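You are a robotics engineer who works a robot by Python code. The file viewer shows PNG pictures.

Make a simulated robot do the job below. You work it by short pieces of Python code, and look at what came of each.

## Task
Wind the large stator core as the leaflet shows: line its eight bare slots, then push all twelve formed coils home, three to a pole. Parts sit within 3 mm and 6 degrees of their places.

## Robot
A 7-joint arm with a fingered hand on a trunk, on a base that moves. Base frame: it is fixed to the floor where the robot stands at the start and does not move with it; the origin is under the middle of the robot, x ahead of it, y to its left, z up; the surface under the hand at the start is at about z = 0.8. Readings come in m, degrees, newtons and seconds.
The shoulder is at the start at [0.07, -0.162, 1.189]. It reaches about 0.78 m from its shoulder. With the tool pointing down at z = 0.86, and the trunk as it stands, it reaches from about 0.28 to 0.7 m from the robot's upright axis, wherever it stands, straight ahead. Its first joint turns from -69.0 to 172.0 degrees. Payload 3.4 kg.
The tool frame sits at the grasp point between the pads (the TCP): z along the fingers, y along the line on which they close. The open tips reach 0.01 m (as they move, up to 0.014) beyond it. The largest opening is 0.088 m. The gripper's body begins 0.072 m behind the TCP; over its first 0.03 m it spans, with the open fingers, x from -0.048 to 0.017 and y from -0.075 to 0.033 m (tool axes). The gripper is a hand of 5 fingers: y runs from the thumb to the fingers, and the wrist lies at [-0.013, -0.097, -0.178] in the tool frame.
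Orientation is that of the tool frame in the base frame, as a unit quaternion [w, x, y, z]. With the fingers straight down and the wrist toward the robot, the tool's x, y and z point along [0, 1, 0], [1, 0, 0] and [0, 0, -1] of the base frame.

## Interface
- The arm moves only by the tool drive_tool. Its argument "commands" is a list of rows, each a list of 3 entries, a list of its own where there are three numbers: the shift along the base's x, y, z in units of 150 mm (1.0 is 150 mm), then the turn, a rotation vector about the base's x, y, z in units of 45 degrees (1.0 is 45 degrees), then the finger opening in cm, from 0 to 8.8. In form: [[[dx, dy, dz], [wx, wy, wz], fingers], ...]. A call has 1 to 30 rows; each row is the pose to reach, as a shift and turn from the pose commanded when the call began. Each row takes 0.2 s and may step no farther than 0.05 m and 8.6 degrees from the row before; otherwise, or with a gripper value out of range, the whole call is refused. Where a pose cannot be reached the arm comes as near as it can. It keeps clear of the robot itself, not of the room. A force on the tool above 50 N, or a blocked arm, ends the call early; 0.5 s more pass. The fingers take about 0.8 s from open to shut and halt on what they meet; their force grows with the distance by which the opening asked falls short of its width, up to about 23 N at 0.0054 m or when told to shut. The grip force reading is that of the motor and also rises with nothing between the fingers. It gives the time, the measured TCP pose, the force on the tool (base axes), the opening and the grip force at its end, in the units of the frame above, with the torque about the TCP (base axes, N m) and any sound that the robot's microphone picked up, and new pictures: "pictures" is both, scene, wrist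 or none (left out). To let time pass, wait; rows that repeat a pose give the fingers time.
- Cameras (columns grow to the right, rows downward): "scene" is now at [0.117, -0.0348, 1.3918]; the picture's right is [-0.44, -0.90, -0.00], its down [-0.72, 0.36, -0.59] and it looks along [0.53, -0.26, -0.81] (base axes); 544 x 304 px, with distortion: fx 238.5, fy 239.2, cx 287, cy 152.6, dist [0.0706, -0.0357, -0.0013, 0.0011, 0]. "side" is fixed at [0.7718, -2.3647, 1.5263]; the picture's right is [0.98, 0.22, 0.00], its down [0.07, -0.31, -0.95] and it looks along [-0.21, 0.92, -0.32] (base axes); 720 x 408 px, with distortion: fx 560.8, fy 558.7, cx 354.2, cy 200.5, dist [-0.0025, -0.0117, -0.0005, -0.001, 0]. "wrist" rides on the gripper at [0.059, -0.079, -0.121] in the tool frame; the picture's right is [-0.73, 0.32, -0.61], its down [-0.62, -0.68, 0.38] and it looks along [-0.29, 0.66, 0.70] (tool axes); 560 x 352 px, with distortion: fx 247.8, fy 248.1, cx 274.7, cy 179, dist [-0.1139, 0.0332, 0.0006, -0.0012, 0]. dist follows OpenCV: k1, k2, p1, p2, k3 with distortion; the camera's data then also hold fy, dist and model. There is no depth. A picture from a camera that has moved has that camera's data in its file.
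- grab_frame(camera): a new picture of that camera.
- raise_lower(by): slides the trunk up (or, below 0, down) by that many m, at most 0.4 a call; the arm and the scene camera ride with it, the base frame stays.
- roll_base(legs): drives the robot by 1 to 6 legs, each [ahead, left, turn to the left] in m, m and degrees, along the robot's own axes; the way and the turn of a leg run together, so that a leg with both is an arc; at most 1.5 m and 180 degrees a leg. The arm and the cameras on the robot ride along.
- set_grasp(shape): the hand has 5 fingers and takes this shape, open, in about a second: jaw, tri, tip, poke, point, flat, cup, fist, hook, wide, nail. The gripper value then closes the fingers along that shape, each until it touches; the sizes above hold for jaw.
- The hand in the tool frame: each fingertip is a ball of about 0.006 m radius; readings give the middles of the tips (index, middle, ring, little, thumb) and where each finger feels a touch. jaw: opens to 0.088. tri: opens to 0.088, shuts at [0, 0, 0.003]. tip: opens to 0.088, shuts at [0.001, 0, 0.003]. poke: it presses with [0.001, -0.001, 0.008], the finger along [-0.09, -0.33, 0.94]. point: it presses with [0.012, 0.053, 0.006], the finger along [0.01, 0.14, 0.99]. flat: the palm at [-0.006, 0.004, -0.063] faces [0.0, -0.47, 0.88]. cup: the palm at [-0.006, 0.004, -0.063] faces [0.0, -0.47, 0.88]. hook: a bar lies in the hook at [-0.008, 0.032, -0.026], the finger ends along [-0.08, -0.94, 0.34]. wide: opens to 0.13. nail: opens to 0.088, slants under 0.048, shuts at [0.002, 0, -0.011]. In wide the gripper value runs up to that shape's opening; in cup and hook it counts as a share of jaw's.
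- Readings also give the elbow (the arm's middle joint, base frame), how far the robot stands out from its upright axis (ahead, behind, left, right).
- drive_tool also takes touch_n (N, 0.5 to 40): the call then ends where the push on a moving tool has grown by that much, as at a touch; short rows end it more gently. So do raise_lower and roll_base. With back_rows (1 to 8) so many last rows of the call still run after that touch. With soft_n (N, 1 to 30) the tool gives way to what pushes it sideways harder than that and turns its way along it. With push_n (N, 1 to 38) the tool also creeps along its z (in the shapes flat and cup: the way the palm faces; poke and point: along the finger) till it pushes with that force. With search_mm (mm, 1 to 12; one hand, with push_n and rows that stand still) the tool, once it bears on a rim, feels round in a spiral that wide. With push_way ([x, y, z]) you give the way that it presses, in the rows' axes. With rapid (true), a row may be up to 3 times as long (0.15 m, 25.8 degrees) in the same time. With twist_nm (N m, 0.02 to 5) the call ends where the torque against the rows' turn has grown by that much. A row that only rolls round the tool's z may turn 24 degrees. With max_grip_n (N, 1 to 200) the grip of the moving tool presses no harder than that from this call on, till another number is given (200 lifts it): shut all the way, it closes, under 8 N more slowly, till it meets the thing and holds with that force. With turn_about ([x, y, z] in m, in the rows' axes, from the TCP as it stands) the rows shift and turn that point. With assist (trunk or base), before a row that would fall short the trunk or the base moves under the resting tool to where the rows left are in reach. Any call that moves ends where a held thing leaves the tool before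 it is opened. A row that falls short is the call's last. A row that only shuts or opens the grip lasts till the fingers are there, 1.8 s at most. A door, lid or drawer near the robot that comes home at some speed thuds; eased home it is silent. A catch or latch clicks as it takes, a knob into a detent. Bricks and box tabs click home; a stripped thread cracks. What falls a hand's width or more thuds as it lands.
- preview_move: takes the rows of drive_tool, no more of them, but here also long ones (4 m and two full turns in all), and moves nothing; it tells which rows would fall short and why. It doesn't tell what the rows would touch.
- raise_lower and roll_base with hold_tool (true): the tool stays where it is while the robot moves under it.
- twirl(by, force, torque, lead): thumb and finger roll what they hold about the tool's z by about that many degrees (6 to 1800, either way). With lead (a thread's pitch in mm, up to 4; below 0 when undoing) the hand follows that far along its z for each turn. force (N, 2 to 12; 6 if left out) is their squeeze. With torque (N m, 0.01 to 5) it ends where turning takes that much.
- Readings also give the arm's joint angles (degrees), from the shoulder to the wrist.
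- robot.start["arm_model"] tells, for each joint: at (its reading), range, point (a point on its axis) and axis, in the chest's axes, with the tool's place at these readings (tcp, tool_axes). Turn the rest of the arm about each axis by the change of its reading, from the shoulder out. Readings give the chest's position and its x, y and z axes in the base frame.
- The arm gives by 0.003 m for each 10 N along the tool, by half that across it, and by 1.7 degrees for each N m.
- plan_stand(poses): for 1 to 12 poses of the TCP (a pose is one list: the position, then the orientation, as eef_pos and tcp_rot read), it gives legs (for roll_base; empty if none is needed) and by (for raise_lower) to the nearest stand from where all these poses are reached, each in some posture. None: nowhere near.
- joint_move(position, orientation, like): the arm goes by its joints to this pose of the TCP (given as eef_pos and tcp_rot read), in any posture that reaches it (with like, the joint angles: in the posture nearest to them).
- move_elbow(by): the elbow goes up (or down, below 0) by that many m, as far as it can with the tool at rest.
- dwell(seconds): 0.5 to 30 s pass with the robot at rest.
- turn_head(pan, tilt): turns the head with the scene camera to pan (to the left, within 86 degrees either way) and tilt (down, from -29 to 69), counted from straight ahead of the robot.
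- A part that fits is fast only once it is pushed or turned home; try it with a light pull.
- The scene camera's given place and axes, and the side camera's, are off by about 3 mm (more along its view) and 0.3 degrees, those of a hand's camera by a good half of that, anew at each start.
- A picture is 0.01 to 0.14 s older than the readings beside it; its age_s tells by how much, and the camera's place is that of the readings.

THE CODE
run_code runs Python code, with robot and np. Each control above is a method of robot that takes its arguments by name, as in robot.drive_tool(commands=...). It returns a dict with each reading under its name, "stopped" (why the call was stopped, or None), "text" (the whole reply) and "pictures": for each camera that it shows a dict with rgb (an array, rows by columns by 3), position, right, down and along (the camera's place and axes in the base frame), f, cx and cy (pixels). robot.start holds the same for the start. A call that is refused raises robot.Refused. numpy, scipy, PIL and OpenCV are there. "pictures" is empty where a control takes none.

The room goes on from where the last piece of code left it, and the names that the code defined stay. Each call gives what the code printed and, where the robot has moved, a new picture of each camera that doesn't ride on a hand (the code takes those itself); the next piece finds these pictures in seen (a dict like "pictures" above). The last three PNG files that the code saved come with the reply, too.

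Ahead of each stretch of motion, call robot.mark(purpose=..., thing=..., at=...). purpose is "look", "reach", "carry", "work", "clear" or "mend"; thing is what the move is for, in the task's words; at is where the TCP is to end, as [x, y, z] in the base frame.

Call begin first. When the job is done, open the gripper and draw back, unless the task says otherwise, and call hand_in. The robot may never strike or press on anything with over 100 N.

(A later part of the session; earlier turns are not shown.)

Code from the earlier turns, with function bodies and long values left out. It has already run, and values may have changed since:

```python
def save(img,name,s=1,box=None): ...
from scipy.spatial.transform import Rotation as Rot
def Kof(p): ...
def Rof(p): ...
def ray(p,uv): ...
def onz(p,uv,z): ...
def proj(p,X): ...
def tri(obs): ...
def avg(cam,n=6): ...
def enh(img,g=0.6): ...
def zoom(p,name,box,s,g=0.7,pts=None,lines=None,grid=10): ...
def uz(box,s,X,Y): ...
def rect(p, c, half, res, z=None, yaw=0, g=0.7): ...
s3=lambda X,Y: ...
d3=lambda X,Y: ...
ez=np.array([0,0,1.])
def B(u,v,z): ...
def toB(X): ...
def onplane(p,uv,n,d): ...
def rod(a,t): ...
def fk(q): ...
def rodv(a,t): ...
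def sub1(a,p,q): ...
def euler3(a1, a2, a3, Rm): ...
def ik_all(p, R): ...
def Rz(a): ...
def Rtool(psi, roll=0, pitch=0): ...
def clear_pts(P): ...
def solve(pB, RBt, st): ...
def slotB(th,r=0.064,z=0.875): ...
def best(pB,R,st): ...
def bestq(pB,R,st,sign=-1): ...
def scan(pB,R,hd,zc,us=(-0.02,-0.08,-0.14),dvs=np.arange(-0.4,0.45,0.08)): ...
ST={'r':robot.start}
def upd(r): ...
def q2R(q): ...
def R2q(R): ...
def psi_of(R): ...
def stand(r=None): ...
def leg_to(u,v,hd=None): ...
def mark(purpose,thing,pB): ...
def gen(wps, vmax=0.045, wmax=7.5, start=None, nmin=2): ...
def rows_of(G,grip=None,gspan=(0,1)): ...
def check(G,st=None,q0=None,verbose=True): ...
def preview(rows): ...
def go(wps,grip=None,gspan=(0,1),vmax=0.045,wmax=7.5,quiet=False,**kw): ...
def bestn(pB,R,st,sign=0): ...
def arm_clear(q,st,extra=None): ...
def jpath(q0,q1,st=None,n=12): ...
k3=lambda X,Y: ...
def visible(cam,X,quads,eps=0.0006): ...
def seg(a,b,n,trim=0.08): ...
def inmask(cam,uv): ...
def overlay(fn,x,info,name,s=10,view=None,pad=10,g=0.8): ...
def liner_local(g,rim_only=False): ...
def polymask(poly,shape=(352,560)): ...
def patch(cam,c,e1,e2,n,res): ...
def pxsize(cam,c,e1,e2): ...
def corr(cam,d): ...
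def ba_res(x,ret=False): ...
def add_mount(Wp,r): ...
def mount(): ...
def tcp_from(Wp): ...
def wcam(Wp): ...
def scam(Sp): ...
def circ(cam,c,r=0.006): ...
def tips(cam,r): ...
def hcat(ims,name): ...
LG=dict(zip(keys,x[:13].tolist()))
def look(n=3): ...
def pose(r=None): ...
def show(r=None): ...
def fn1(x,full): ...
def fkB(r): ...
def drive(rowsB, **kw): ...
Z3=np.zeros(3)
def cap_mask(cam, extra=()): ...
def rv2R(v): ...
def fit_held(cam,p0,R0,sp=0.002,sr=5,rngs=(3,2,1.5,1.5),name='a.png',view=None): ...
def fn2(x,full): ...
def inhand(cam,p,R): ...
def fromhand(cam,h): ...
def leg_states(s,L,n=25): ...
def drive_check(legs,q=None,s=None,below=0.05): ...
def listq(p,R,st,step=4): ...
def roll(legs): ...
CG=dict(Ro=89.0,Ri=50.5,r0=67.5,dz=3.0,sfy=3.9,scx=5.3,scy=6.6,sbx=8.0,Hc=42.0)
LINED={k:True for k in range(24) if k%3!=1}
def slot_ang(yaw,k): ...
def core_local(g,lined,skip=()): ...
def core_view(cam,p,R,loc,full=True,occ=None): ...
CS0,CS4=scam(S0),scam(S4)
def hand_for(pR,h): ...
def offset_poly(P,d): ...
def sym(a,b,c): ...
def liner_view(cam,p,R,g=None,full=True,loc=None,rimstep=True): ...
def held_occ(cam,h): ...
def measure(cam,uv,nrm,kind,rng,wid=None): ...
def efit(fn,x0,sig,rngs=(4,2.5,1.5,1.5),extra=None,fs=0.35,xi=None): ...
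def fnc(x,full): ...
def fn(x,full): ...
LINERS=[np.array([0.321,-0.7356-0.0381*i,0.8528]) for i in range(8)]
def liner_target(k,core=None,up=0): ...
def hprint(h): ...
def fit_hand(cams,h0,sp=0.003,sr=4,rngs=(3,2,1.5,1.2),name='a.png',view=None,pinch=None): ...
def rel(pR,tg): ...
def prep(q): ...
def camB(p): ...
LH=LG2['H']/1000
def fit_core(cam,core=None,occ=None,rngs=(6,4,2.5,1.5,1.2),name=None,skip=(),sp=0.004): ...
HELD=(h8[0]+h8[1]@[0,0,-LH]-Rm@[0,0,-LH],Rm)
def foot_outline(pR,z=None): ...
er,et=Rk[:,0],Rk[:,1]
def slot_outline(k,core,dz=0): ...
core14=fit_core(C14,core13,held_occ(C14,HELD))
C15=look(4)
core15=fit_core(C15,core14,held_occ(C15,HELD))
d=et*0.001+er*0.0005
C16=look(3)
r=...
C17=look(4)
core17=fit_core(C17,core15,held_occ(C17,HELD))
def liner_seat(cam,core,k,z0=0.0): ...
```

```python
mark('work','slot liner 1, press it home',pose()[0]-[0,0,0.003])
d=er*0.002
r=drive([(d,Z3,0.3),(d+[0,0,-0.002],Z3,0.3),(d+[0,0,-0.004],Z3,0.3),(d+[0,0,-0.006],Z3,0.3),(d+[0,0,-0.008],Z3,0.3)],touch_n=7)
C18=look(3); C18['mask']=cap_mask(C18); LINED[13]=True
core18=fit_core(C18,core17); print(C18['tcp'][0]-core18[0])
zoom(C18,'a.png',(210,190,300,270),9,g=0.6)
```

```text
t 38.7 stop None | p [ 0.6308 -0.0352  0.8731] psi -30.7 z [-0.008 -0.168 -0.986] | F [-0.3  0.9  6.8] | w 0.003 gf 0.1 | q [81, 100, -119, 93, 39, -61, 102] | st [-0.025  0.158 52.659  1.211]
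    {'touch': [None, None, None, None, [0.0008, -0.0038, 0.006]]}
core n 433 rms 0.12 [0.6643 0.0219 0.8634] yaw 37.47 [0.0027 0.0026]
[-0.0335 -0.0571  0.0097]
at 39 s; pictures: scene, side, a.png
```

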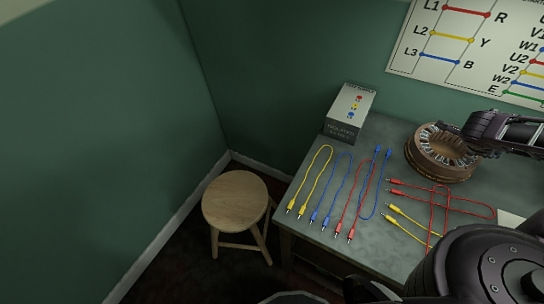

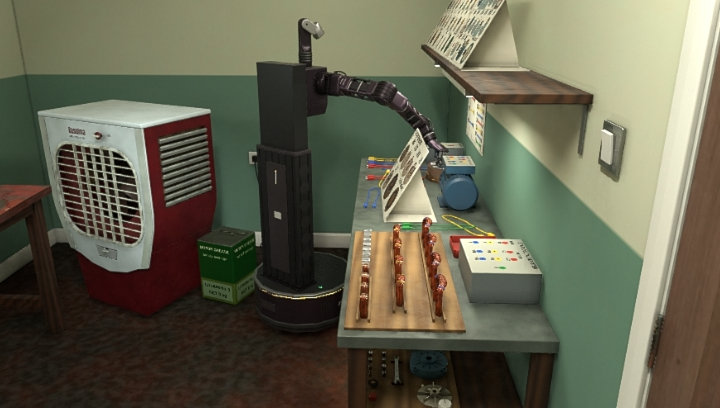

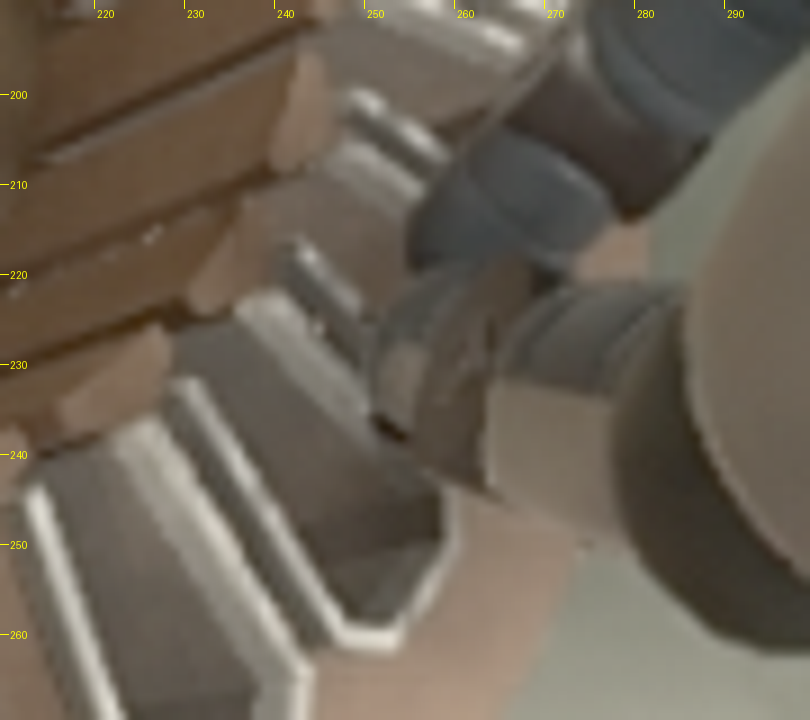

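```python
CORE=(np.array([0.6635,0.0203,0.864]),Rz(37.45)); CB=CORE[0]
def hand_clear(p,R):
    H=np.array([[0.02,0.035,-0.05],[-0.048,0.035,-0.05],[0.02,0.03,-0.01],[0.08,-0.10,-0.14],[0.08,-0.06,-0.11],[0.05,-0.08,-0.15],[-0.05,-0.075,-0.1],[-0.05,0.03,-0.09],[0.02,-0.06,-0.06]])
    return clear_pts(H@R.T+p).min()
def nat(q): return (q[:,2]<0)&(q[:,5]<0)&(q[:,4]>-10)
def score(p,R,st):
    q,m,cl,el=solve(p,R,st)
    if len(q)==0: return -9,None,0
    ok=nat(q)
    if not ok.any(): return -9,None,0
    s=np.where(ok,np.minimum(m,(cl-0.01)*800),-99); i=np.argmax(s); return s[i],q[i].round().astype(int),cl[i]
def best_stand(p,R,hds,us,vs,zc=1.21):
    out=[]
    for hd in hds:
        b=(-9,None)
        for u in us:
            for v in vs:
                s=score(p,R,(u,v,hd,zc))[0]
                if s>b[0]: b=(int(s),(u,round(float(v),2)))
        out.append((hd,)+b)
    return out
for k,offs in ((22,(0,-90)),(19,(0,90)),(1,(0,-90)),(16,(0,90)),(10,(90,180)),(7,(-180,-90)),(4,(-90,-180,0))):
    th=(45+15*k+180)%360-180
    for off in offs:
        for ro in ((0,) if -60<th+off<10 else (0,-15) if th+off>0 else (0,15)):
            p=slotB(th,z=0.89); R=Rtool(th+off,ro)
            print(k,th,'psi',th+off,'roll',ro,'hand %.3f'%hand_clear(p,R),best_stand(p,R,(20,35,52),(-0.025,),np.arange(-0.05,0.36,0.05)))
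for ps in (0,90,180,-90):
    print('rack',ps,best_stand(np.array([0.321,-0.85,0.86]),Rtool(ps),(-30,0,20,35,52),(-0.04,-0.12,-0.2),np.arange(-1.25,-0.3,0.1)))
```

```text
22 15 psi 15 roll 0 hand 0.004 [(20, 16, (-0.025, 0.15)), (35, 35, (-0.025, 0.1)), (52, 41, (-0.025, 0.1))]
22 15 psi 15 roll -15 hand 0.008 [(20, 25, (-0.025, 0.15)), (35, 40, (-0.025, 0.15)), (52, 47, (-0.025, 0.15))]
22 15 psi -75 roll 0 hand -0.011 [(20, -9, None), (35, -9, None), (52, 12, (-0.025, 0.2))]
22 15 psi -75 roll 15 hand 0.019 [(20, 2, (-0.025, 0.25)), (35, 23, (-0.025, 0.3)), (52, 29, (-0.025, 0.3))]
19 -30 psi -30 roll 0 hand 0.017 [(20, 21, (-0.025, 0.15)), (35, 34, (-0.025, 0.2)), (52, 39, (-0.025, 0.2))]
19 -30 psi 60 roll 0 hand -0.002 [(20, -9, None), (35, -9, None), (52, 7, (-0.025, 0.05))]
19 -30 psi 60 roll -15 hand 0.011 [(20, 6, (-0.025, 0.1)), (35, 14, (-0.025, 0.15)), (52, 18, (-0.025, 0.15))]
1 60 psi 60 roll 0 hand 0.021 [(20, -9, None), (35, 21, (-0.025, 0.1)), (52, 31, (-0.025, 0.1))]
1 60 psi 60 roll -15 hand 0.034 [(20, 28, (-0.025, 0.15)), (35, 42, (-0.025, 0.15)), (52, 43, (-0.025, 0.1))]
1 60 psi -30 roll 0 hand 0.040 [(20, 32, (-0.025, 0.3)), (35, 37, (-0.025, 0.35)), (52, 48, (-0.025, 0.3))]
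16 -75 psi -75 roll 0 hand 0.034 [(20, 7, (-0.025, 0.2)), (35, 16, (-0.025, 0.25)), (52, 19, (-0.025, 0.25))]
16 -75 psi -75 roll 15 hand 0.064 [(20, 26, (-0.025, 0.3)), (35, 27, (-0.025, 0.3)), (52, 39, (-0.025, 0.25))]
16 -75 psi 15 roll 0 hand 0.050 [(20, 13, (-0.025, 0.25)), (35, 14, (-0.025, 0.25)), (52, 15, (-0.025, 0.25))]
16 -75 psi 15 roll -15 hand 0.053 [(20, 35, (-0.025, 0.25)), (35, 36, (-0.025, 0.25)), (52, 44, (-0.025, 0.2))]
10 -165 psi -75 roll 0 hand 0.100 [(20, 14, (-0.025, 0.35)), (35, 12, (-0.025, 0.35)), (52, 41, (-0.025, 0.35))]
10 -165 psi -75 roll 15 hand 0.105 [(20, 19, (-0.025, 0.35)), (35, 30, (-0.025, 0.35)), (52, 34, (-0.025, 0.35))]
10 -165 psi 15 roll 0 hand 0.095 [(20, 37, (-0.025, 0.35)), (35, 37, (-0.025, 0.3)), (52, 37, (-0.025, 0.2))]
10 -165 psi 15 roll -15 hand 0.094 [(20, 51, (-0.025, 0.35)), (35, 49, (-0.025, 0.3)), (52, 39, (-0.025, 0.15))]
7 150 psi -30 roll 0 hand 0.100 [(20, 30, (-0.025, 0.35)), (35, 43, (-0.025, 0.35)), (52, 40, (-0.025, 0.25))]
7 150 psi 60 roll 0 hand 0.100 [(20, 30, (-0.025, 0.25)), (35, 31, (-0.025, 0.25)), (52, 24, (-0.025, 0.2))]
7 150 psi 60 roll -15 hand 0.094 [(20, 46, (-0.025, 0.3)), (35, 41, (-0.025, 0.2)), (52, 42, (-0.025, 0.15))]
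4 105 psi 15 roll 0 hand 0.083 [(20, 49, (-0.025, 0.3)), (35, 54, (-0.025, 0.3)), (52, 50, (-0.025, 0.15))]
4 105 psi 15 roll -15 hand 0.087 [(20, 45, (-0.025, 0.35)), (35, 51, (-0.025, 0.35)), (52, 46, (-0.025, 0.2))]
4 105 psi -75 roll 0 hand 0.067 [(20, 13, (-0.025, 0.35)), (35, 11, (-0.025, 0.35)), (52, 29, (-0.025, 0.35))]
4 105 psi -75 roll 15 hand 0.097 [(20, 17, (-0.025, 0.35)), (35, 16, (-0.025, 0.35)), (52, 29, (-0.025, 0.35))]
4 105 psi 105 roll 0 hand 0.061 [(20, -9, None), (35, -9, None), (52, 12, (-0.025, 0.0))]
4 105 psi 105 roll -15 hand 0.088 [(20, 11, (-0.025, 0.1)), (35, 24, (-0.025, 0.1)), (52, 26, (-0.025, 0.1))]
rack 0 [(-30, 50, (-0.04, -0.35)), (0, 58, (-0.12, -0.35)), (20, 51, (-0.2, -0.45)), (35, 38, (-0.2, -0.55)), (52, 27, (-0.2, -0.65))]
rack 90 [(-30, 36, (-0.04, -0.75)), (0, 43, (-0.12, -0.85)), (20, 45, (-0.12, -1.05)), (35, 47, (-0.2, -0.85)), (52, 49, (-0.2, -1.05))]
rack 180 [(-30, 2, (-0.04, -0.65)), (0, 14, (-0.04, -0.85)), (20, 19, (-0.04, -0.95)), (35, 25, (-0.04, -0.65)), (52, 24, (-0.04, -0.75))]
rack -90 [(-30, 16, (-0.12, -0.35)), (0, 17, (-0.2, -0.35)), (20, 31, (-0.12, -0.35)), (35, 40, (-0.2, -0.35)), (52, 34, (-0.2, -0.45))]
at 39 s; pictures: none, as the robot has not moved
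```

```python
def gop(wps,grip=None,gspan=(0,1),**kw):
    G=gen(wps,kw.get('vmax',0.045),kw.get('wmax',7.5)); out,q=check(G,verbose=False)
    Pp,rv,p0,R0=G; hc=min(hand_clear(p,Rot.from_rotvec(v).as_matrix()@R0) for p,v in zip(Pp,rv))
    print('rows',len(Pp),'min margin',min(o[0] for o in out),'arm clear cm',min(o[2] for o in out),'hand clear %.3f'%hc,q.round())
    if len(Pp)>30: raise Exception('too long')
    if not preview(rows_of(G,grip,gspan)): raise Exception('preview failed')
    r=go(wps,grip,gspan,**kw)
    if r['stopped']: raise Exception('stopped')
    return r
s=stand(); p0,R0=pose()
carry=(np.array([s[0]+0.465,s[1]+0.17,0.985]),Rtool(80,-8))
mark('clear','slot liner 1',carry[0])
gop([(p0+[0,0,0.03],R0),((0.54,0.13,0.965),Rtool(20,-8)),carry],2.2,(0.1,0.6))
L=leg_to(-0.15,LINERS[1][1]-0.17); drive_check([L],below=0.012)
```

```text
rows 18 min margin 10 arm clear cm 9 hand clear 0.100 [  89.   85. -101.  130.   60.  -50.   26.]
preview: every row is in reach
t 43.5 stop None | p [0.4379 0.3263 0.9808] psi 79.8 z [ 0.134 -0.026 -0.991] | F [-0.3  0.9 -0.2] | w 0.019 gf 0.1 | q [77, 85, -88, 131, 59, -51, 27] | st [-0.023  0.158 52.659  1.209]
drive: arm 0.104 hand 0.031 part 0.070 base umax -0.023 tin 0.142 end tcp [ 0.31  -0.774  0.982] psi 80
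at 43 s; pictures: scene, side
```

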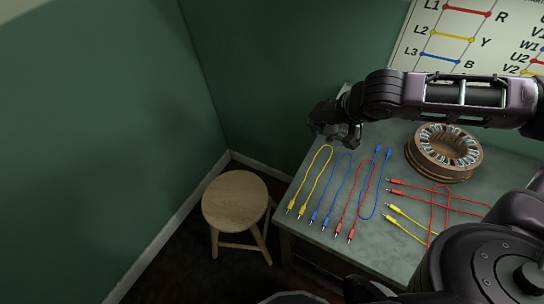

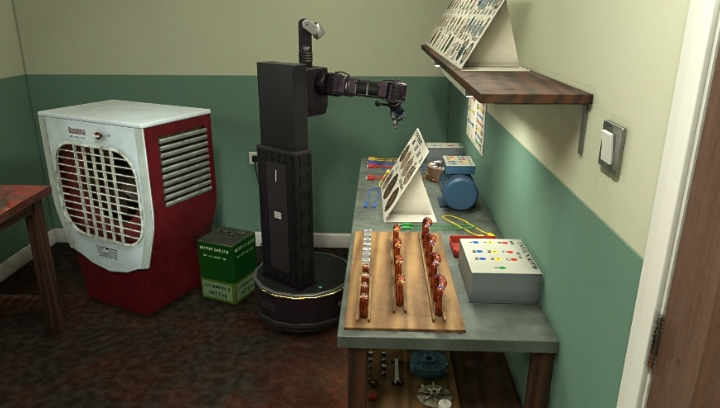

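```python
def fit_rack_liner(cam,i,others=(),name=None):
    js=[i]+list(others)
    def f(x,full): return [liner_view(cam,LINERS[j]+x[:3],Rz(x[3]),full=full,rimstep=False) for j in js]
    best=None
    for d0 in [Z3]+[np.array([a,b,0])*0.003 for a,b in ((1,0),(-1,0),(0,1),(0,-1))]:
        x,info=efit(f,np.zeros(4),[.003,.003,.0015,1.5],(4,2.5,1.5,1.2),xi=np.r_[d0,0])
        sc=sum(d[3].sum() for d in info['data'])*(1-info['rms']*2)
        if best is None or sc>best[0]*1.03: best=(sc,x,info)
        if best[2]['rms']<0.17 and best[2]['n']>60*len(js): break
    sc,x,info=best; print('liner',i,'n',info['n'],'rms %.2f'%info['rms'],'d mm',(x[:3]*1000).round(2),'yaw %.1f'%x[3])
    if name: overlay(f,x,info,name,s=6,pad=20)
    return LINERS[i]+x[:3]
def grasp_pose(pl,R,xl=-0.003,depth=0.0065):
    c=pl+np.array([xl,0,-depth]); return c-R@np.array([0,0,0.0035]),R
I=1; Rg=Rtool(90,-8)
mark('reach','slot liner 2',grasp_pose(LINERS[I],Rg)[0])
roll([leg_to(-0.15,LINERS[I][1]-0.17)])
gp=grasp_pose(LINERS[I],Rg)[0]
gop([(gp+[0,0,0.05],Rg),(gp+[0,0,0.02],Rg)],2.4,vmax=0.035)
c=look(3); c['mask']=cap_mask(c); pl=fit_rack_liner(c,I,[I+1],'a.png'); print(grasp_pose(pl,Rg)[0]-pose()[0])
```

```text
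t 49.5 stop None | p [ 0.313  -0.7809  0.9811] psi 80.8 z [ 0.133 -0.022 -0.991] | F [-0.7 -0.3  0. ] | w 0.019 gf 0.0 | q [77, 85, -88, 131, 59, -51, 26] | st [-0.146 -0.954 53.281  1.209]
rows 5 min margin 15 arm clear cm 19 hand clear 0.077 [  76.   77. -109.  117.   45.  -29.   25.]
preview: every row is in reach
t 50.9 stop None | p [ 0.3174 -0.7727  0.8708] psi 90.2 z [ 0.136  0.004 -0.991] | F [-0.3  0.5 -0.5] | w 0.0204 gf 0.1 | q [63, 78, -94, 118, 48, -31, 20] | st [-0.145 -0.953 53.281  1.209]
liner 1 n 186 rms 0.21 d mm [ 1.08 -1.87  1.46] yaw -0.4
[ 0.0012 -0.0029 -0.0196]
at 51 s; pictures: scene, side, a.png
```

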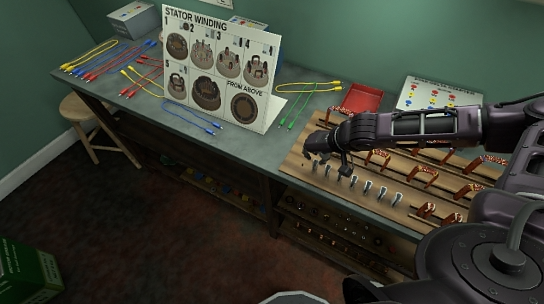

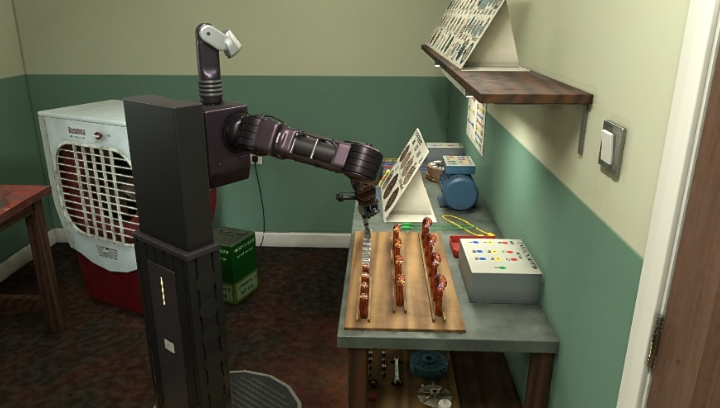

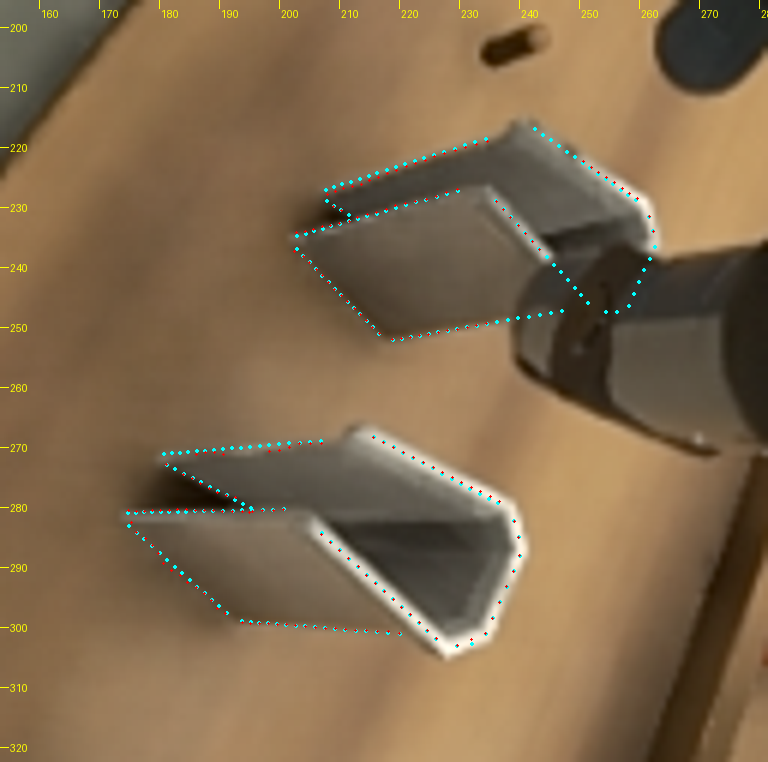

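```python
def pick_liner(I,pl,Rg,others=(),xl=-0.003,fN=7,tol=0.0011,pin=(1,0,0.0005)):
    gp=grasp_pose(pl,Rg,xl)[0]
    go([(gp+[0,0,0.013],Rg),(gp,Rg)],vmax=0.012)
    c=look(3); c['mask']=cap_mask(c); pl=fit_rack_liner(c,I,others); d=grasp_pose(pl,Rg,xl)[0]-pose()[0]; print('left over mm',(d*1000).round(1))
    if np.abs(d).max()>0.004: raise Exception('far off')
    along=abs(d@Rg[:,1])
    rows=[(d,Z3,2.0),(d,Z3,0.0)] if (along>tol or np.abs(d).max()>0.002) else [(Z3,Z3,0.0)]
    r=drive(rows,max_grip_n=fN)
    c2=look(3); c2['mask']=cap_mask(c2)
    h0=inhand(c,pl-(d if len(rows)>1 else 0),np.eye(3))
    return c2,h0
def fit_multi(cams,h0,pin,name='a.png',view=None,tilts=(0,4,8)):
    view=view or liner_view; best=None
    for a in tilts:
        R=rv2R([0,0,0]); piv=np.array([0,0,0.0035]); Rr=rod(h0[1][:,1],np.radians(a)); hh=(piv+Rr@(h0[0]-piv),Rr@h0[1])
        def f(x,full):
            h=(hh[0]+x[:3],rv2R(x[3:])@hh[1]); return [view(c,*fromhand(c,h),full=full) for c in cams]
        mid=np.mean([np.array(c['r']['fingertips'])[[0,4]].mean(0) for c in cams],0)
        def ex(x):
            q=(rv2R(x[3:])@hh[1]).T@(mid-hh[0]-x[:3]); return [(q[pin[0]]-pin[1])/pin[2]] if pin else []
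        x,info=efit(f,np.zeros(6),[0.002]*3+[4]*3,(3,2,1.5,1.2),extra=ex)
        sc=sum(d[3].sum() for d in info['data'])*(1-info['rms']*2)
        if best is None or sc>best[0]: best=(sc,x,info,(hh[0]+x[:3],rv2R(x[3:])@hh[1]),hh)
    sc,x,info,h,hh=best; print('n',info['n'],'rms %.2f'%info['rms'],end=' '); hprint(h)
    if name: overlay(lambda x,full:[view(c,*fromhand(c,h),full=full) for c in cams],x,info,name,pad=15,view=[len(cams)-1],s=8)
    return h
c2,h0=pick_liner(I,pl,Rg,[I+1])
HELD=fit_multi([c2],h0,(1,0,0.0005),'a.png')
```

```text
t 52.0 stop None | p [ 0.3195 -0.7751  0.8505] psi 89.8 z [ 0.14  -0.005 -0.99 ] | F [ 0.9 -0.7 -0.1] | w 0.0204 gf 0.0 | q [60, 76, -94, 115, 44, -29, 22] | st [-0.145 -0.953 53.281  1.209]
liner 1 n 171 rms 0.21 d mm [0.39 0.1  1.32] yaw -0.5
left over mm [-1.6  1.6  0.6]
t 53.5 stop None | p [ 0.3186 -0.7752  0.8513] psi 89.8 z [ 0.14  -0.004 -0.99 ] | F [-0.   0.4  0.5] | w 0.0075 gf 6.9 | q [60, 76, -94, 115, 44, -30, 23] | st [-0.146 -0.953 53.281  1.209]
    {'touch': [[-0.0003, 0.0067, 0.0014], None, None, None, [0.0006, -0.0053, 0.0008]]}
n 74 rms 0.25 top in tool [-5.39  1.08 -2.83] bottom [ 4.9  -1.7  38.84] axis [-0.239  0.065 -0.969] out [-0.971 -0.013  0.239]
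at 54 s; pictures: scene, side, a.png
```

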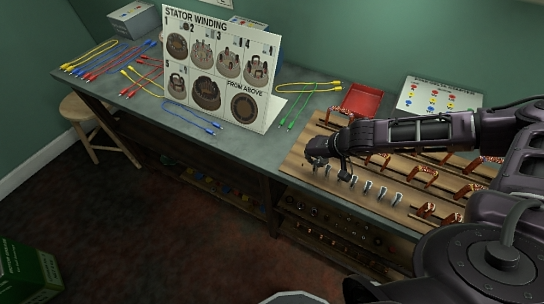

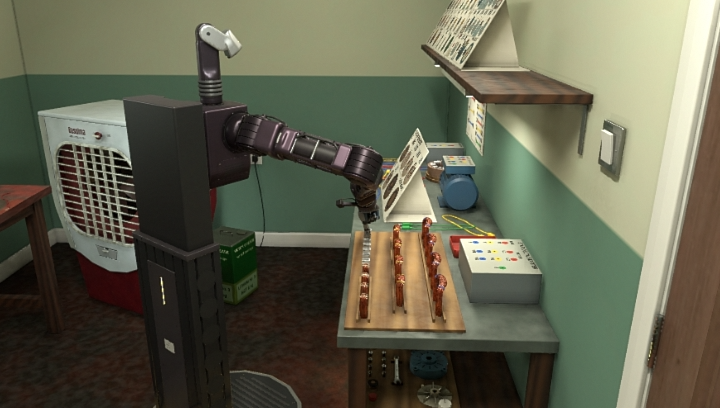

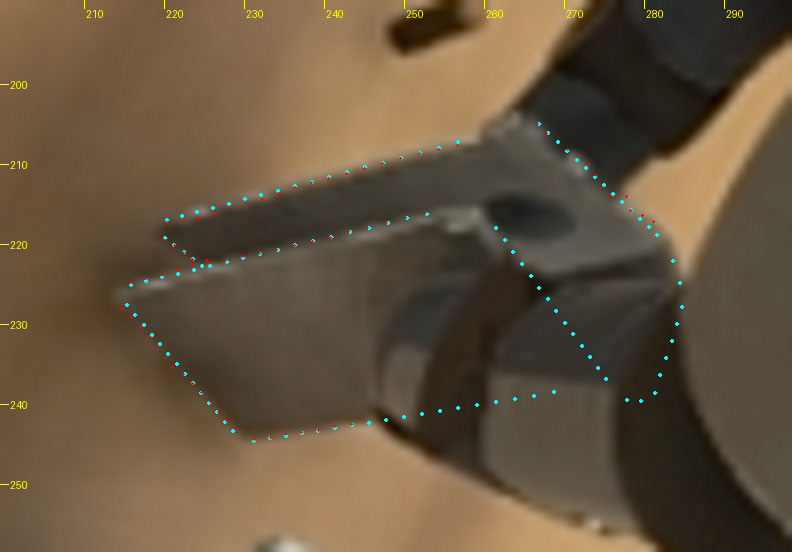

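```python
K=16
def entry_pose(k,core,s,alpha,h):
    # liner leaning inward by alpha, its front foot corners s outward of home and h over the core's top
    p,R=liner_target(k,core); Rt=R@rod(np.array([0,1.,0]),np.radians(-alpha)); fl=np.array([-0.0135,0,-LH])
    foot=p+R@np.array([-0.0135+s,0,-CG['dz']/1000+h]); return foot-Rt@fl,Rt
def rel2(pR,k,core):
    p,R=liner_target(k,core); e=R.T@(pR[0]+pR[1]@[-0.0135,0,-LH]-p)*1000+[13.5,0,CG['dz']]; a=Rot.from_matrix(R.T@pR[1]).as_rotvec(degrees=True)
    print('front foot (out,aside,up) mm',e.round(2),'rot',a.round(2)); return e,a
mark('carry','slot liner 2',slotB(-75,z=0.89))
p0,R0=pose(); s=stand()
carry=(np.array([s[0]+0.455,s[1]+0.16,0.99]),Rtool(72,-14))
gop([(p0+[0,0,0.012],R0),(p0+[0,0,0.04],R0),carry],vmax=0.03)
ca=look(3); ca['mask']=cap_mask(ca); HELD=fit_multi([ca],HELD,(1,0,0.0005),None,tilts=(0,))
L=leg_to(-0.03,0.19); s,tp=drive_check([L])
hp=hand_for(entry_pose(K,CORE,0.005,6,0.012),HELD); print(hp[0],psi_of(hp[1]),hp[1][:,2])
G=gen([((0.56,0.14,0.975),Rtool(35,-17)),(hp[0]+[-0.005,0.01,0.025],hp[1]),hp,(hp[0]-[0,0,0.035],hp[1])],start=tp); check(G,s)
```

```text
rows 7 min margin 5 arm clear cm 19 hand clear 0.070 [ 77.  85. -88. 139.  46. -63.  41.]
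preview: every row is in reach
t 55.5 stop None | p [ 0.3096 -0.7943  0.9869] psi 72.0 z [ 0.231 -0.073 -0.97 ] | F [-0.  -0.1  0. ] | w 0.0066 gf 7.2 | q [72, 85, -83, 139, 46, -63, 41] | st [-0.146 -0.953 53.281  1.209]
    {'touch': [[-0.0003, 0.0068, 0.0024], None, None, None, [0.0002, -0.0051, 0.0017]]}
n 67 rms 0.22 top in tool [-5.58  0.96 -1.77] bottom [ 4.07 -1.69 40.07] axis [-0.224  0.062 -0.973] out [-0.974 -0.046  0.222]
drive: arm 0.125 hand 0.036 part 0.062 base umax -0.030 tin 0.131 end tcp [0.424 0.35  0.989] psi 72
[ 0.6786 -0.0403  0.9167] 17.967036966915742 [ 0.1511 -0.2932 -0.944 ]
margin/step/clear [(5, 9, 13), (5, 8, 14), (6, 5, 15), (9, 4, 16), (12, 4, 15), (17, 4, 15), (23, 5, 14), (29, 6, 13), (33, 7, 13), (34, 8, 11), (36, 9, 9), (39, 9, 6), (32, 7, 5), (30, 7, 5)] q [  73.  102. -117.   75.   46.  -17.   50.]
at 55 s; pictures: scene, side
```

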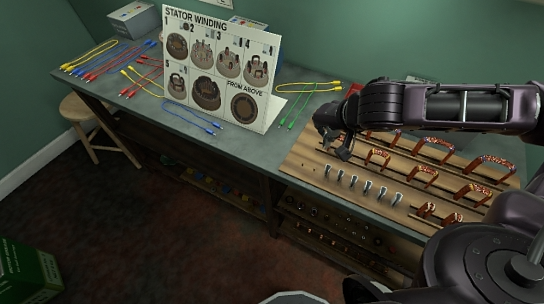

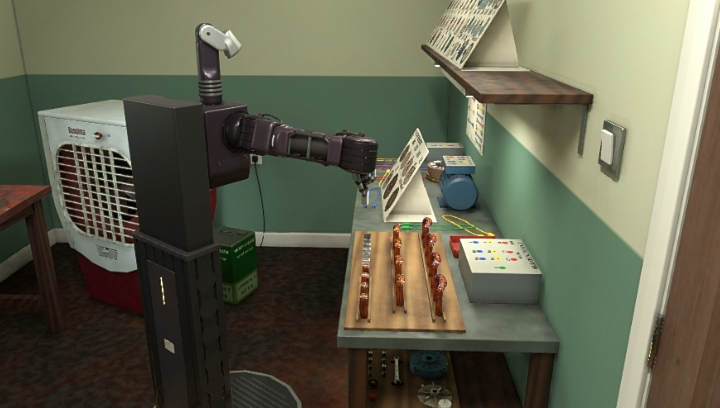

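```python
roll([L])
cb=look(3); cb['mask']=cap_mask(cb); HELD=fit_multi([cb],HELD,(1,0,0.0005),None,tilts=(0,))
hp=hand_for(entry_pose(K,CORE,0.005,6,0.012),HELD)
gop([((0.56,0.14,0.975),Rtool(35,-17)),(hp[0]+[-0.004,0.008,0.025],hp[1]),hp])
def survey(h,k,core=None,refit=True,name='a.png',extra=()):
    c=look(4); c['mask']=cap_mask(c)
    core=fit_core(c,core or CORE,held_occ(c,h))
    if refit: h=fit_multi(list(extra)+[c],h,PIN,None,tilts=(0,))
    e,a=rel2(fromhand(c,h),k,core)
    if name:
        uv=proj(c,np.vstack([slot_outline(k,core),foot_outline(fromhand(c,h)),foot_outline(fromhand(c,h),0)])); lo=uv.min(0)-10; hi=uv.max(0)+10
        zoom(c,name,(*lo,*hi),10,g=0.6,lines=[(proj(c,slot_outline(k,core)),(255,255,0)),(proj(c,foot_outline(fromhand(c,h))),(0,255,255)),(proj(c,foot_outline(fromhand(c,h),0)),(0,255,255))])
    return c,core,h
PIN=(1,0,0.0005)
c,core,HELD=survey(HELD,K)
```

```text
t 61.1 stop None | p [0.4201 0.3384 0.9873] psi 71.7 z [ 0.229 -0.075 -0.97 ] | F [-0.8 -0.4 -0.2] | w 0.0066 gf 6.6 | q [72, 85, -83, 139, 46, -63, 41] | st [-0.037  0.182 52.825  1.209]
    {'touch': [[0.0004, 0.0074, 0.002], None, None, None, [0.0005, -0.005, 0.0024]]}
n 65 rms 0.22 top in tool [-5.3   1.14 -3.27] bottom [ 4.43 -2.32 38.49] axis [-0.226  0.08  -0.971] out [-0.973  0.018  0.228]
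rows 13 min margin 5 arm clear cm 6 hand clear 0.061 [  72.  104. -108.   79.   48.  -26.   47.]
preview: every row is in reach
t 64.8 stop None | p [ 0.6796 -0.0374  0.9158] psi 14.6 z [ 0.158 -0.298 -0.941] | F [ 0.7 -0.2  0. ] | w 0.0071 gf 6.4 | q [65, 105, -102, 81, 46, -26, 50] | st [-0.036  0.18  52.825  1.205]
    {'touch': [[0.0, 0.0057, 0.0019], None, None, None, [0.0003, -0.0056, 0.0018]]}
core n 445 rms 0.13 [0.6619 0.0195 0.8624] yaw 37.46 [-0.0004  0.0002]
n 67 rms 0.22 top in tool [-5.34  0.63 -3.67] bottom [ 4.91 -2.6  37.98] axis [-0.238  0.075 -0.968] out [-0.971  0.008  0.24 ]
front foot (out,aside,up) mm [ 0.72  2.95 14.62] rot [ 0.38 -5.32 -0.36]
at 65 s; pictures: scene, side, a.png
```

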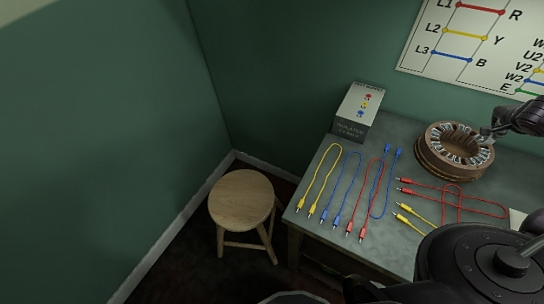

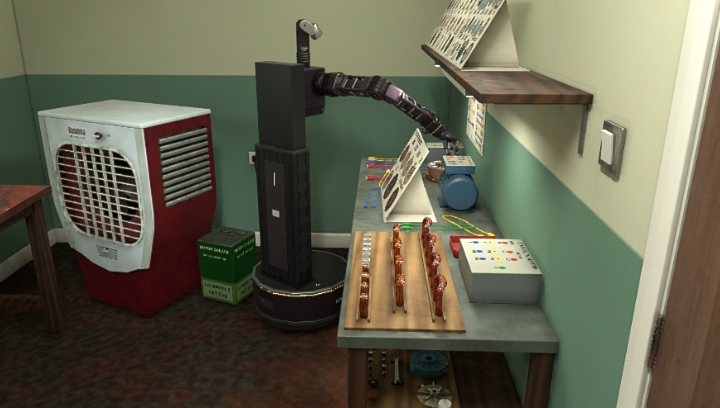

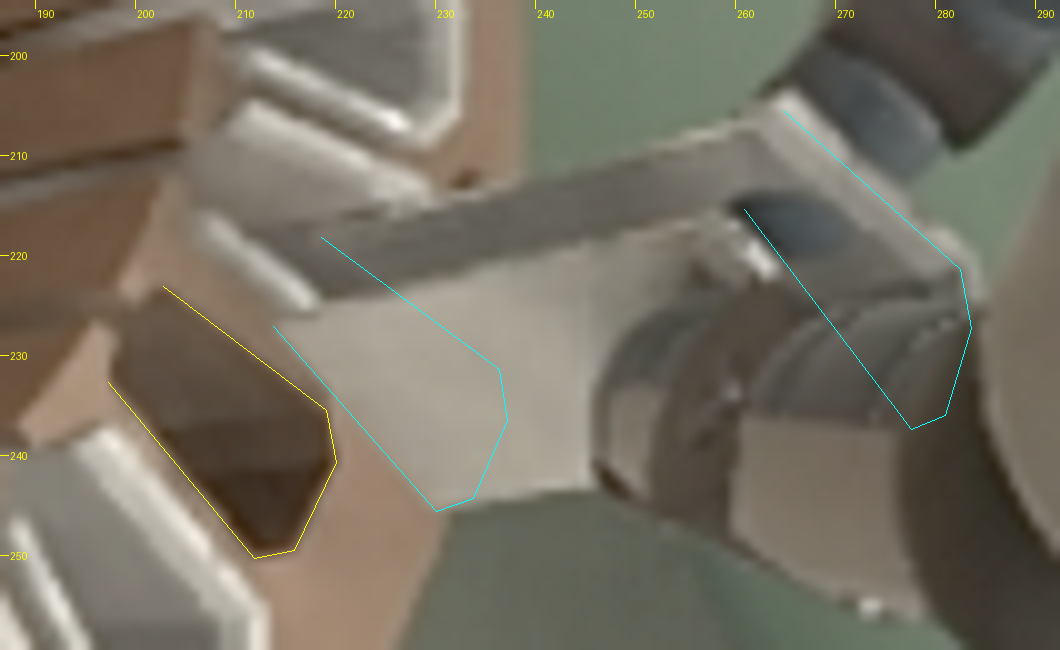

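```python
def shift_to(pR,h,**kw):
    hp=hand_for(pR,h); return go([hp],vmax=0.008,**kw)
mark('work','slot liner 2 into its slot',slotB(-75,z=0.885))
shift_to(entry_pose(K,core,0.005,6,0.002),HELD)
c,core,h=survey(HELD,K,core,refit=False)
```

```text
t 66.1 stop None | p [ 0.6774 -0.0452  0.9038] psi 14.7 z [ 0.154 -0.311 -0.938] | F [-0.5  0.6  0.2] | w 0.0071 gf 7.0 | q [65, 104, -105, 80, 44, -24, 54] | st [-0.036  0.18  52.825  1.205]
    {'touch': [[0.0005, 0.0061, 0.0017], None, None, None, [-0.0007, -0.0048, 0.002]]}
core n 436 rms 0.13 [0.6617 0.0189 0.8642] yaw 37.49 [-0.0004  0.0024]
front foot (out,aside,up) mm [ 7.63 -1.23  0.66] rot [-0.06 -5.86 -0.31]
at 66 s; pictures: scene, side, a.png
```

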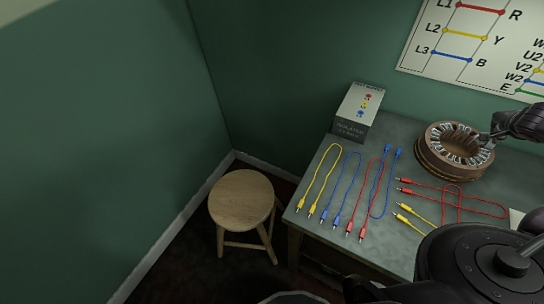

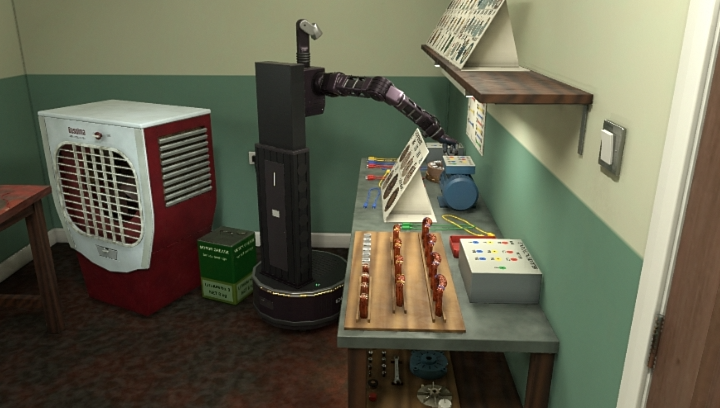

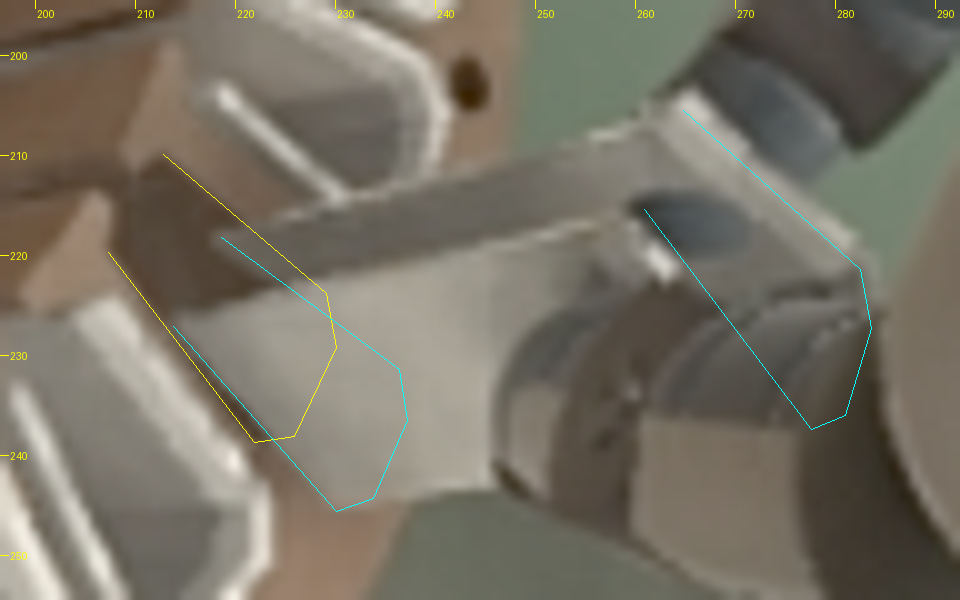

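```python
Rk=liner_target(K,core)[1]; er,et=Rk[:,0],Rk[:,1]
def rows_rt(seq,g=0): return [((er*a+et*b+ez*z)*0.001,Z3,g) for a,b,z in seq]
r=drive(rows_rt([(-0.8,1.2,-0.3),(-1.8,1.3,-1.4),(-3.2,1.3,-2.2),(-4.5,1.3,-2.4)]),touch_n=3)
c,core,h=survey(HELD,K,core,refit=False)
```

```text
t 67.4 stop None | p [ 0.6769 -0.041   0.8994] psi 14.6 z [ 0.15  -0.311 -0.938] | F [0.4 0.3 0.8] | w 0.0065 gf 7.2 | q [65, 103, -105, 80, 42, -25, 55] | st [-0.036  0.18  52.825  1.205]
    {'touch': [[0.0, 0.0059, 0.0031], None, None, None, [0.0012, -0.0051, 0.0025]]}
core n 437 rms 0.14 [0.661 0.019 0.863] yaw 37.44 [0.0025 0.0027]
front foot (out,aside,up) mm [ 3.59  0.   -2.6 ] rot [-0.07 -5.84 -0.34]
at 67 s; pictures: scene, side, a.png
```

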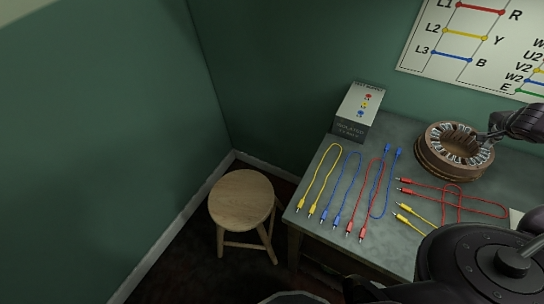

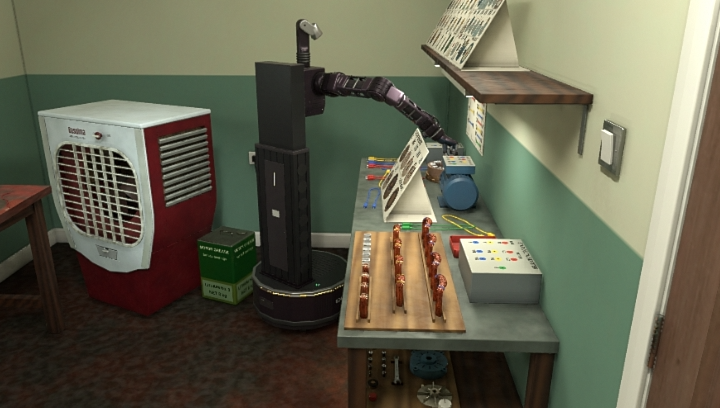

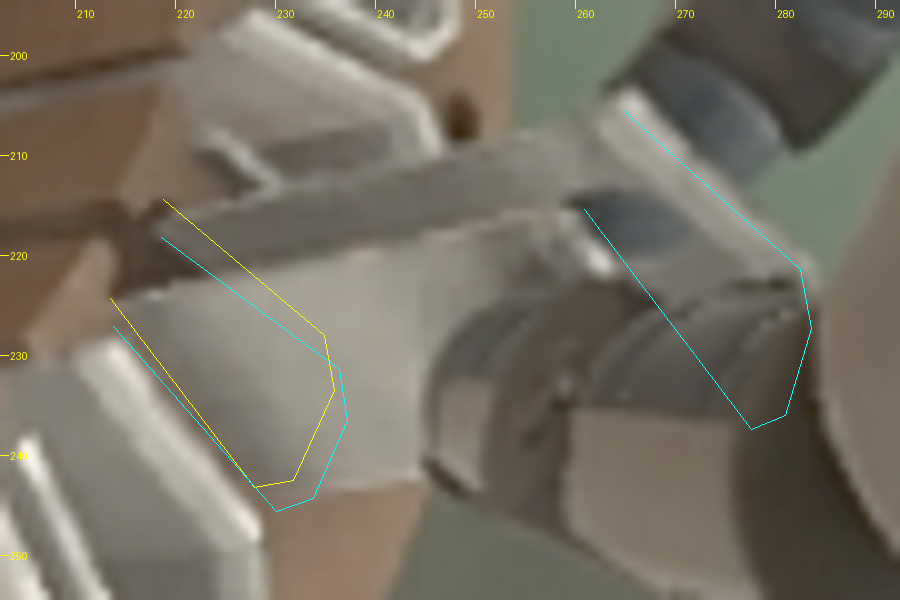

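```python
def rows_piv(seq,piv,g=0):
    # seq of (out,aside,up mm, turn about the tangent in deg); piv = pivot - TCP
    out=[]
    for a,b,z,t in seq:
        Rr=rod(et,np.radians(t)); out.append(((er*a+et*b+ez*z)*0.001+piv-Rr@piv,et*t,g))
    return out
pR=fromhand(c,HELD); piv=pR[0]+pR[1]@[-0.0135,0,-LH]-c['tcp'][0]
r=drive(rows_piv([(-1.2,0,-0.1,0.8),(-2.4,0,-0.5,2.2),(-3.0,0,-1.6,3.8),(-3.2,0,-4,4.8),(-3.2,0,-8,5.2),(-3.2,0,-12,5.2),(-3.2,0,-15,5.2)],piv),touch_n=4)
c,core,h=survey(HELD,K,core,refit=False)
```

```text
t 69.2 stop None | p [ 0.6791 -0.0408  0.8846] psi 14.3 z [ 0.133 -0.231 -0.964] | F [1.3 0.4 0.4] | w 0.0065 gf 7.2 | q [63, 102, -107, 75, 49, -17, 54] | st [-0.036  0.18  52.825  1.205]
    {'touch': [[-0.0001, 0.0062, 0.0027], None, None, None, [-0.0002, -0.0049, 0.0022]]}
core n 436 rms 0.13 [0.6628 0.0195 0.8632] yaw 37.49 [-0.0013  0.0025]
front foot (out,aside,up) mm [  0.76   0.35 -16.98] rot [-0.07 -0.9  -0.32]
at 69 s; pictures: scene, side, a.png
```

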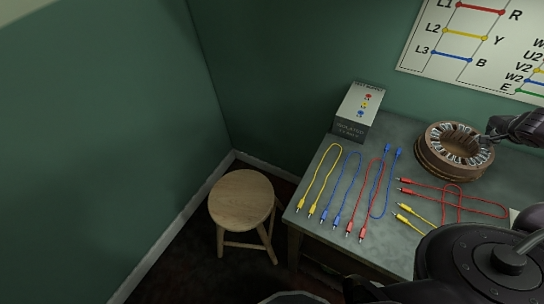

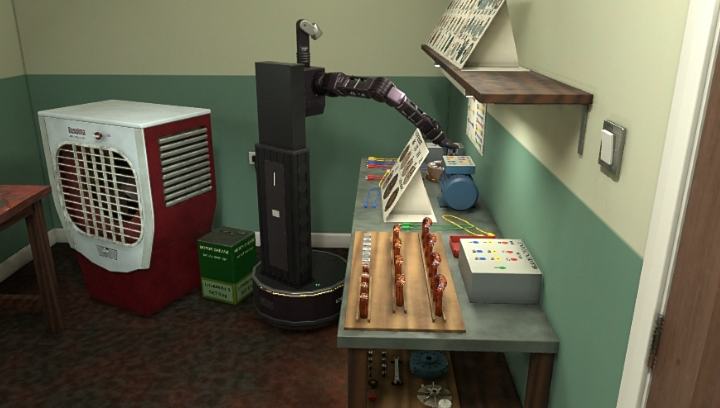

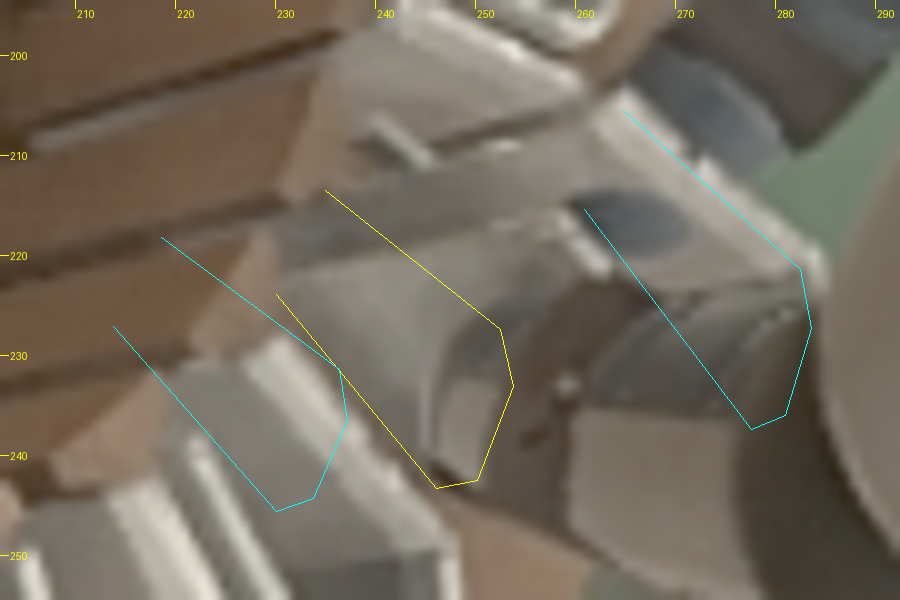

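```python
r=drive(rows_rt([(0,0,-2.5),(0,0,-4.5)])+[(ez*-0.0045,Z3,2.0)],touch_n=4)
def seat_check(k,core):
    c=look(3); c['mask']=cap_mask(c); LINED[k]=True; core=fit_core(c,core,skip=(k,)); x=liner_seat(c,core,k)
    uv=proj(c,slot_outline(k,core)); zoom(c,'a.png',(*(uv.min(0)-20),*(uv.max(0)+25)),8,g=0.6); return x
seat_check(K,core)
for q in ((535,643),(676,658),(712,678)): print(onz(CS4,(q[0]/2.5,q[1]/2.5),0))
```

```text
t 71.0 stop None | p [ 0.6778 -0.0409  0.8812] psi 14.2 z [ 0.132 -0.231 -0.964] | F [-0.   0.3  0.1] | w 0.0202 gf 0.0 | q [64, 101, -108, 75, 48, -17, 55] | st [-0.036  0.18  52.825  1.205]
core n 434 rms 0.14 [0.6625 0.0191 0.8635] yaw 37.41 [-0.0003  0.0025]
slot 16 offset mm [ 0.02 -0.02 -0.34] n 22 rms 0.14
[0.1768 0.7343 0.    ]
[0.2857 0.4449 0.    ]
[0.2861 0.3585 0.    ]
at 71 s; pictures: scene, side, a.png
```

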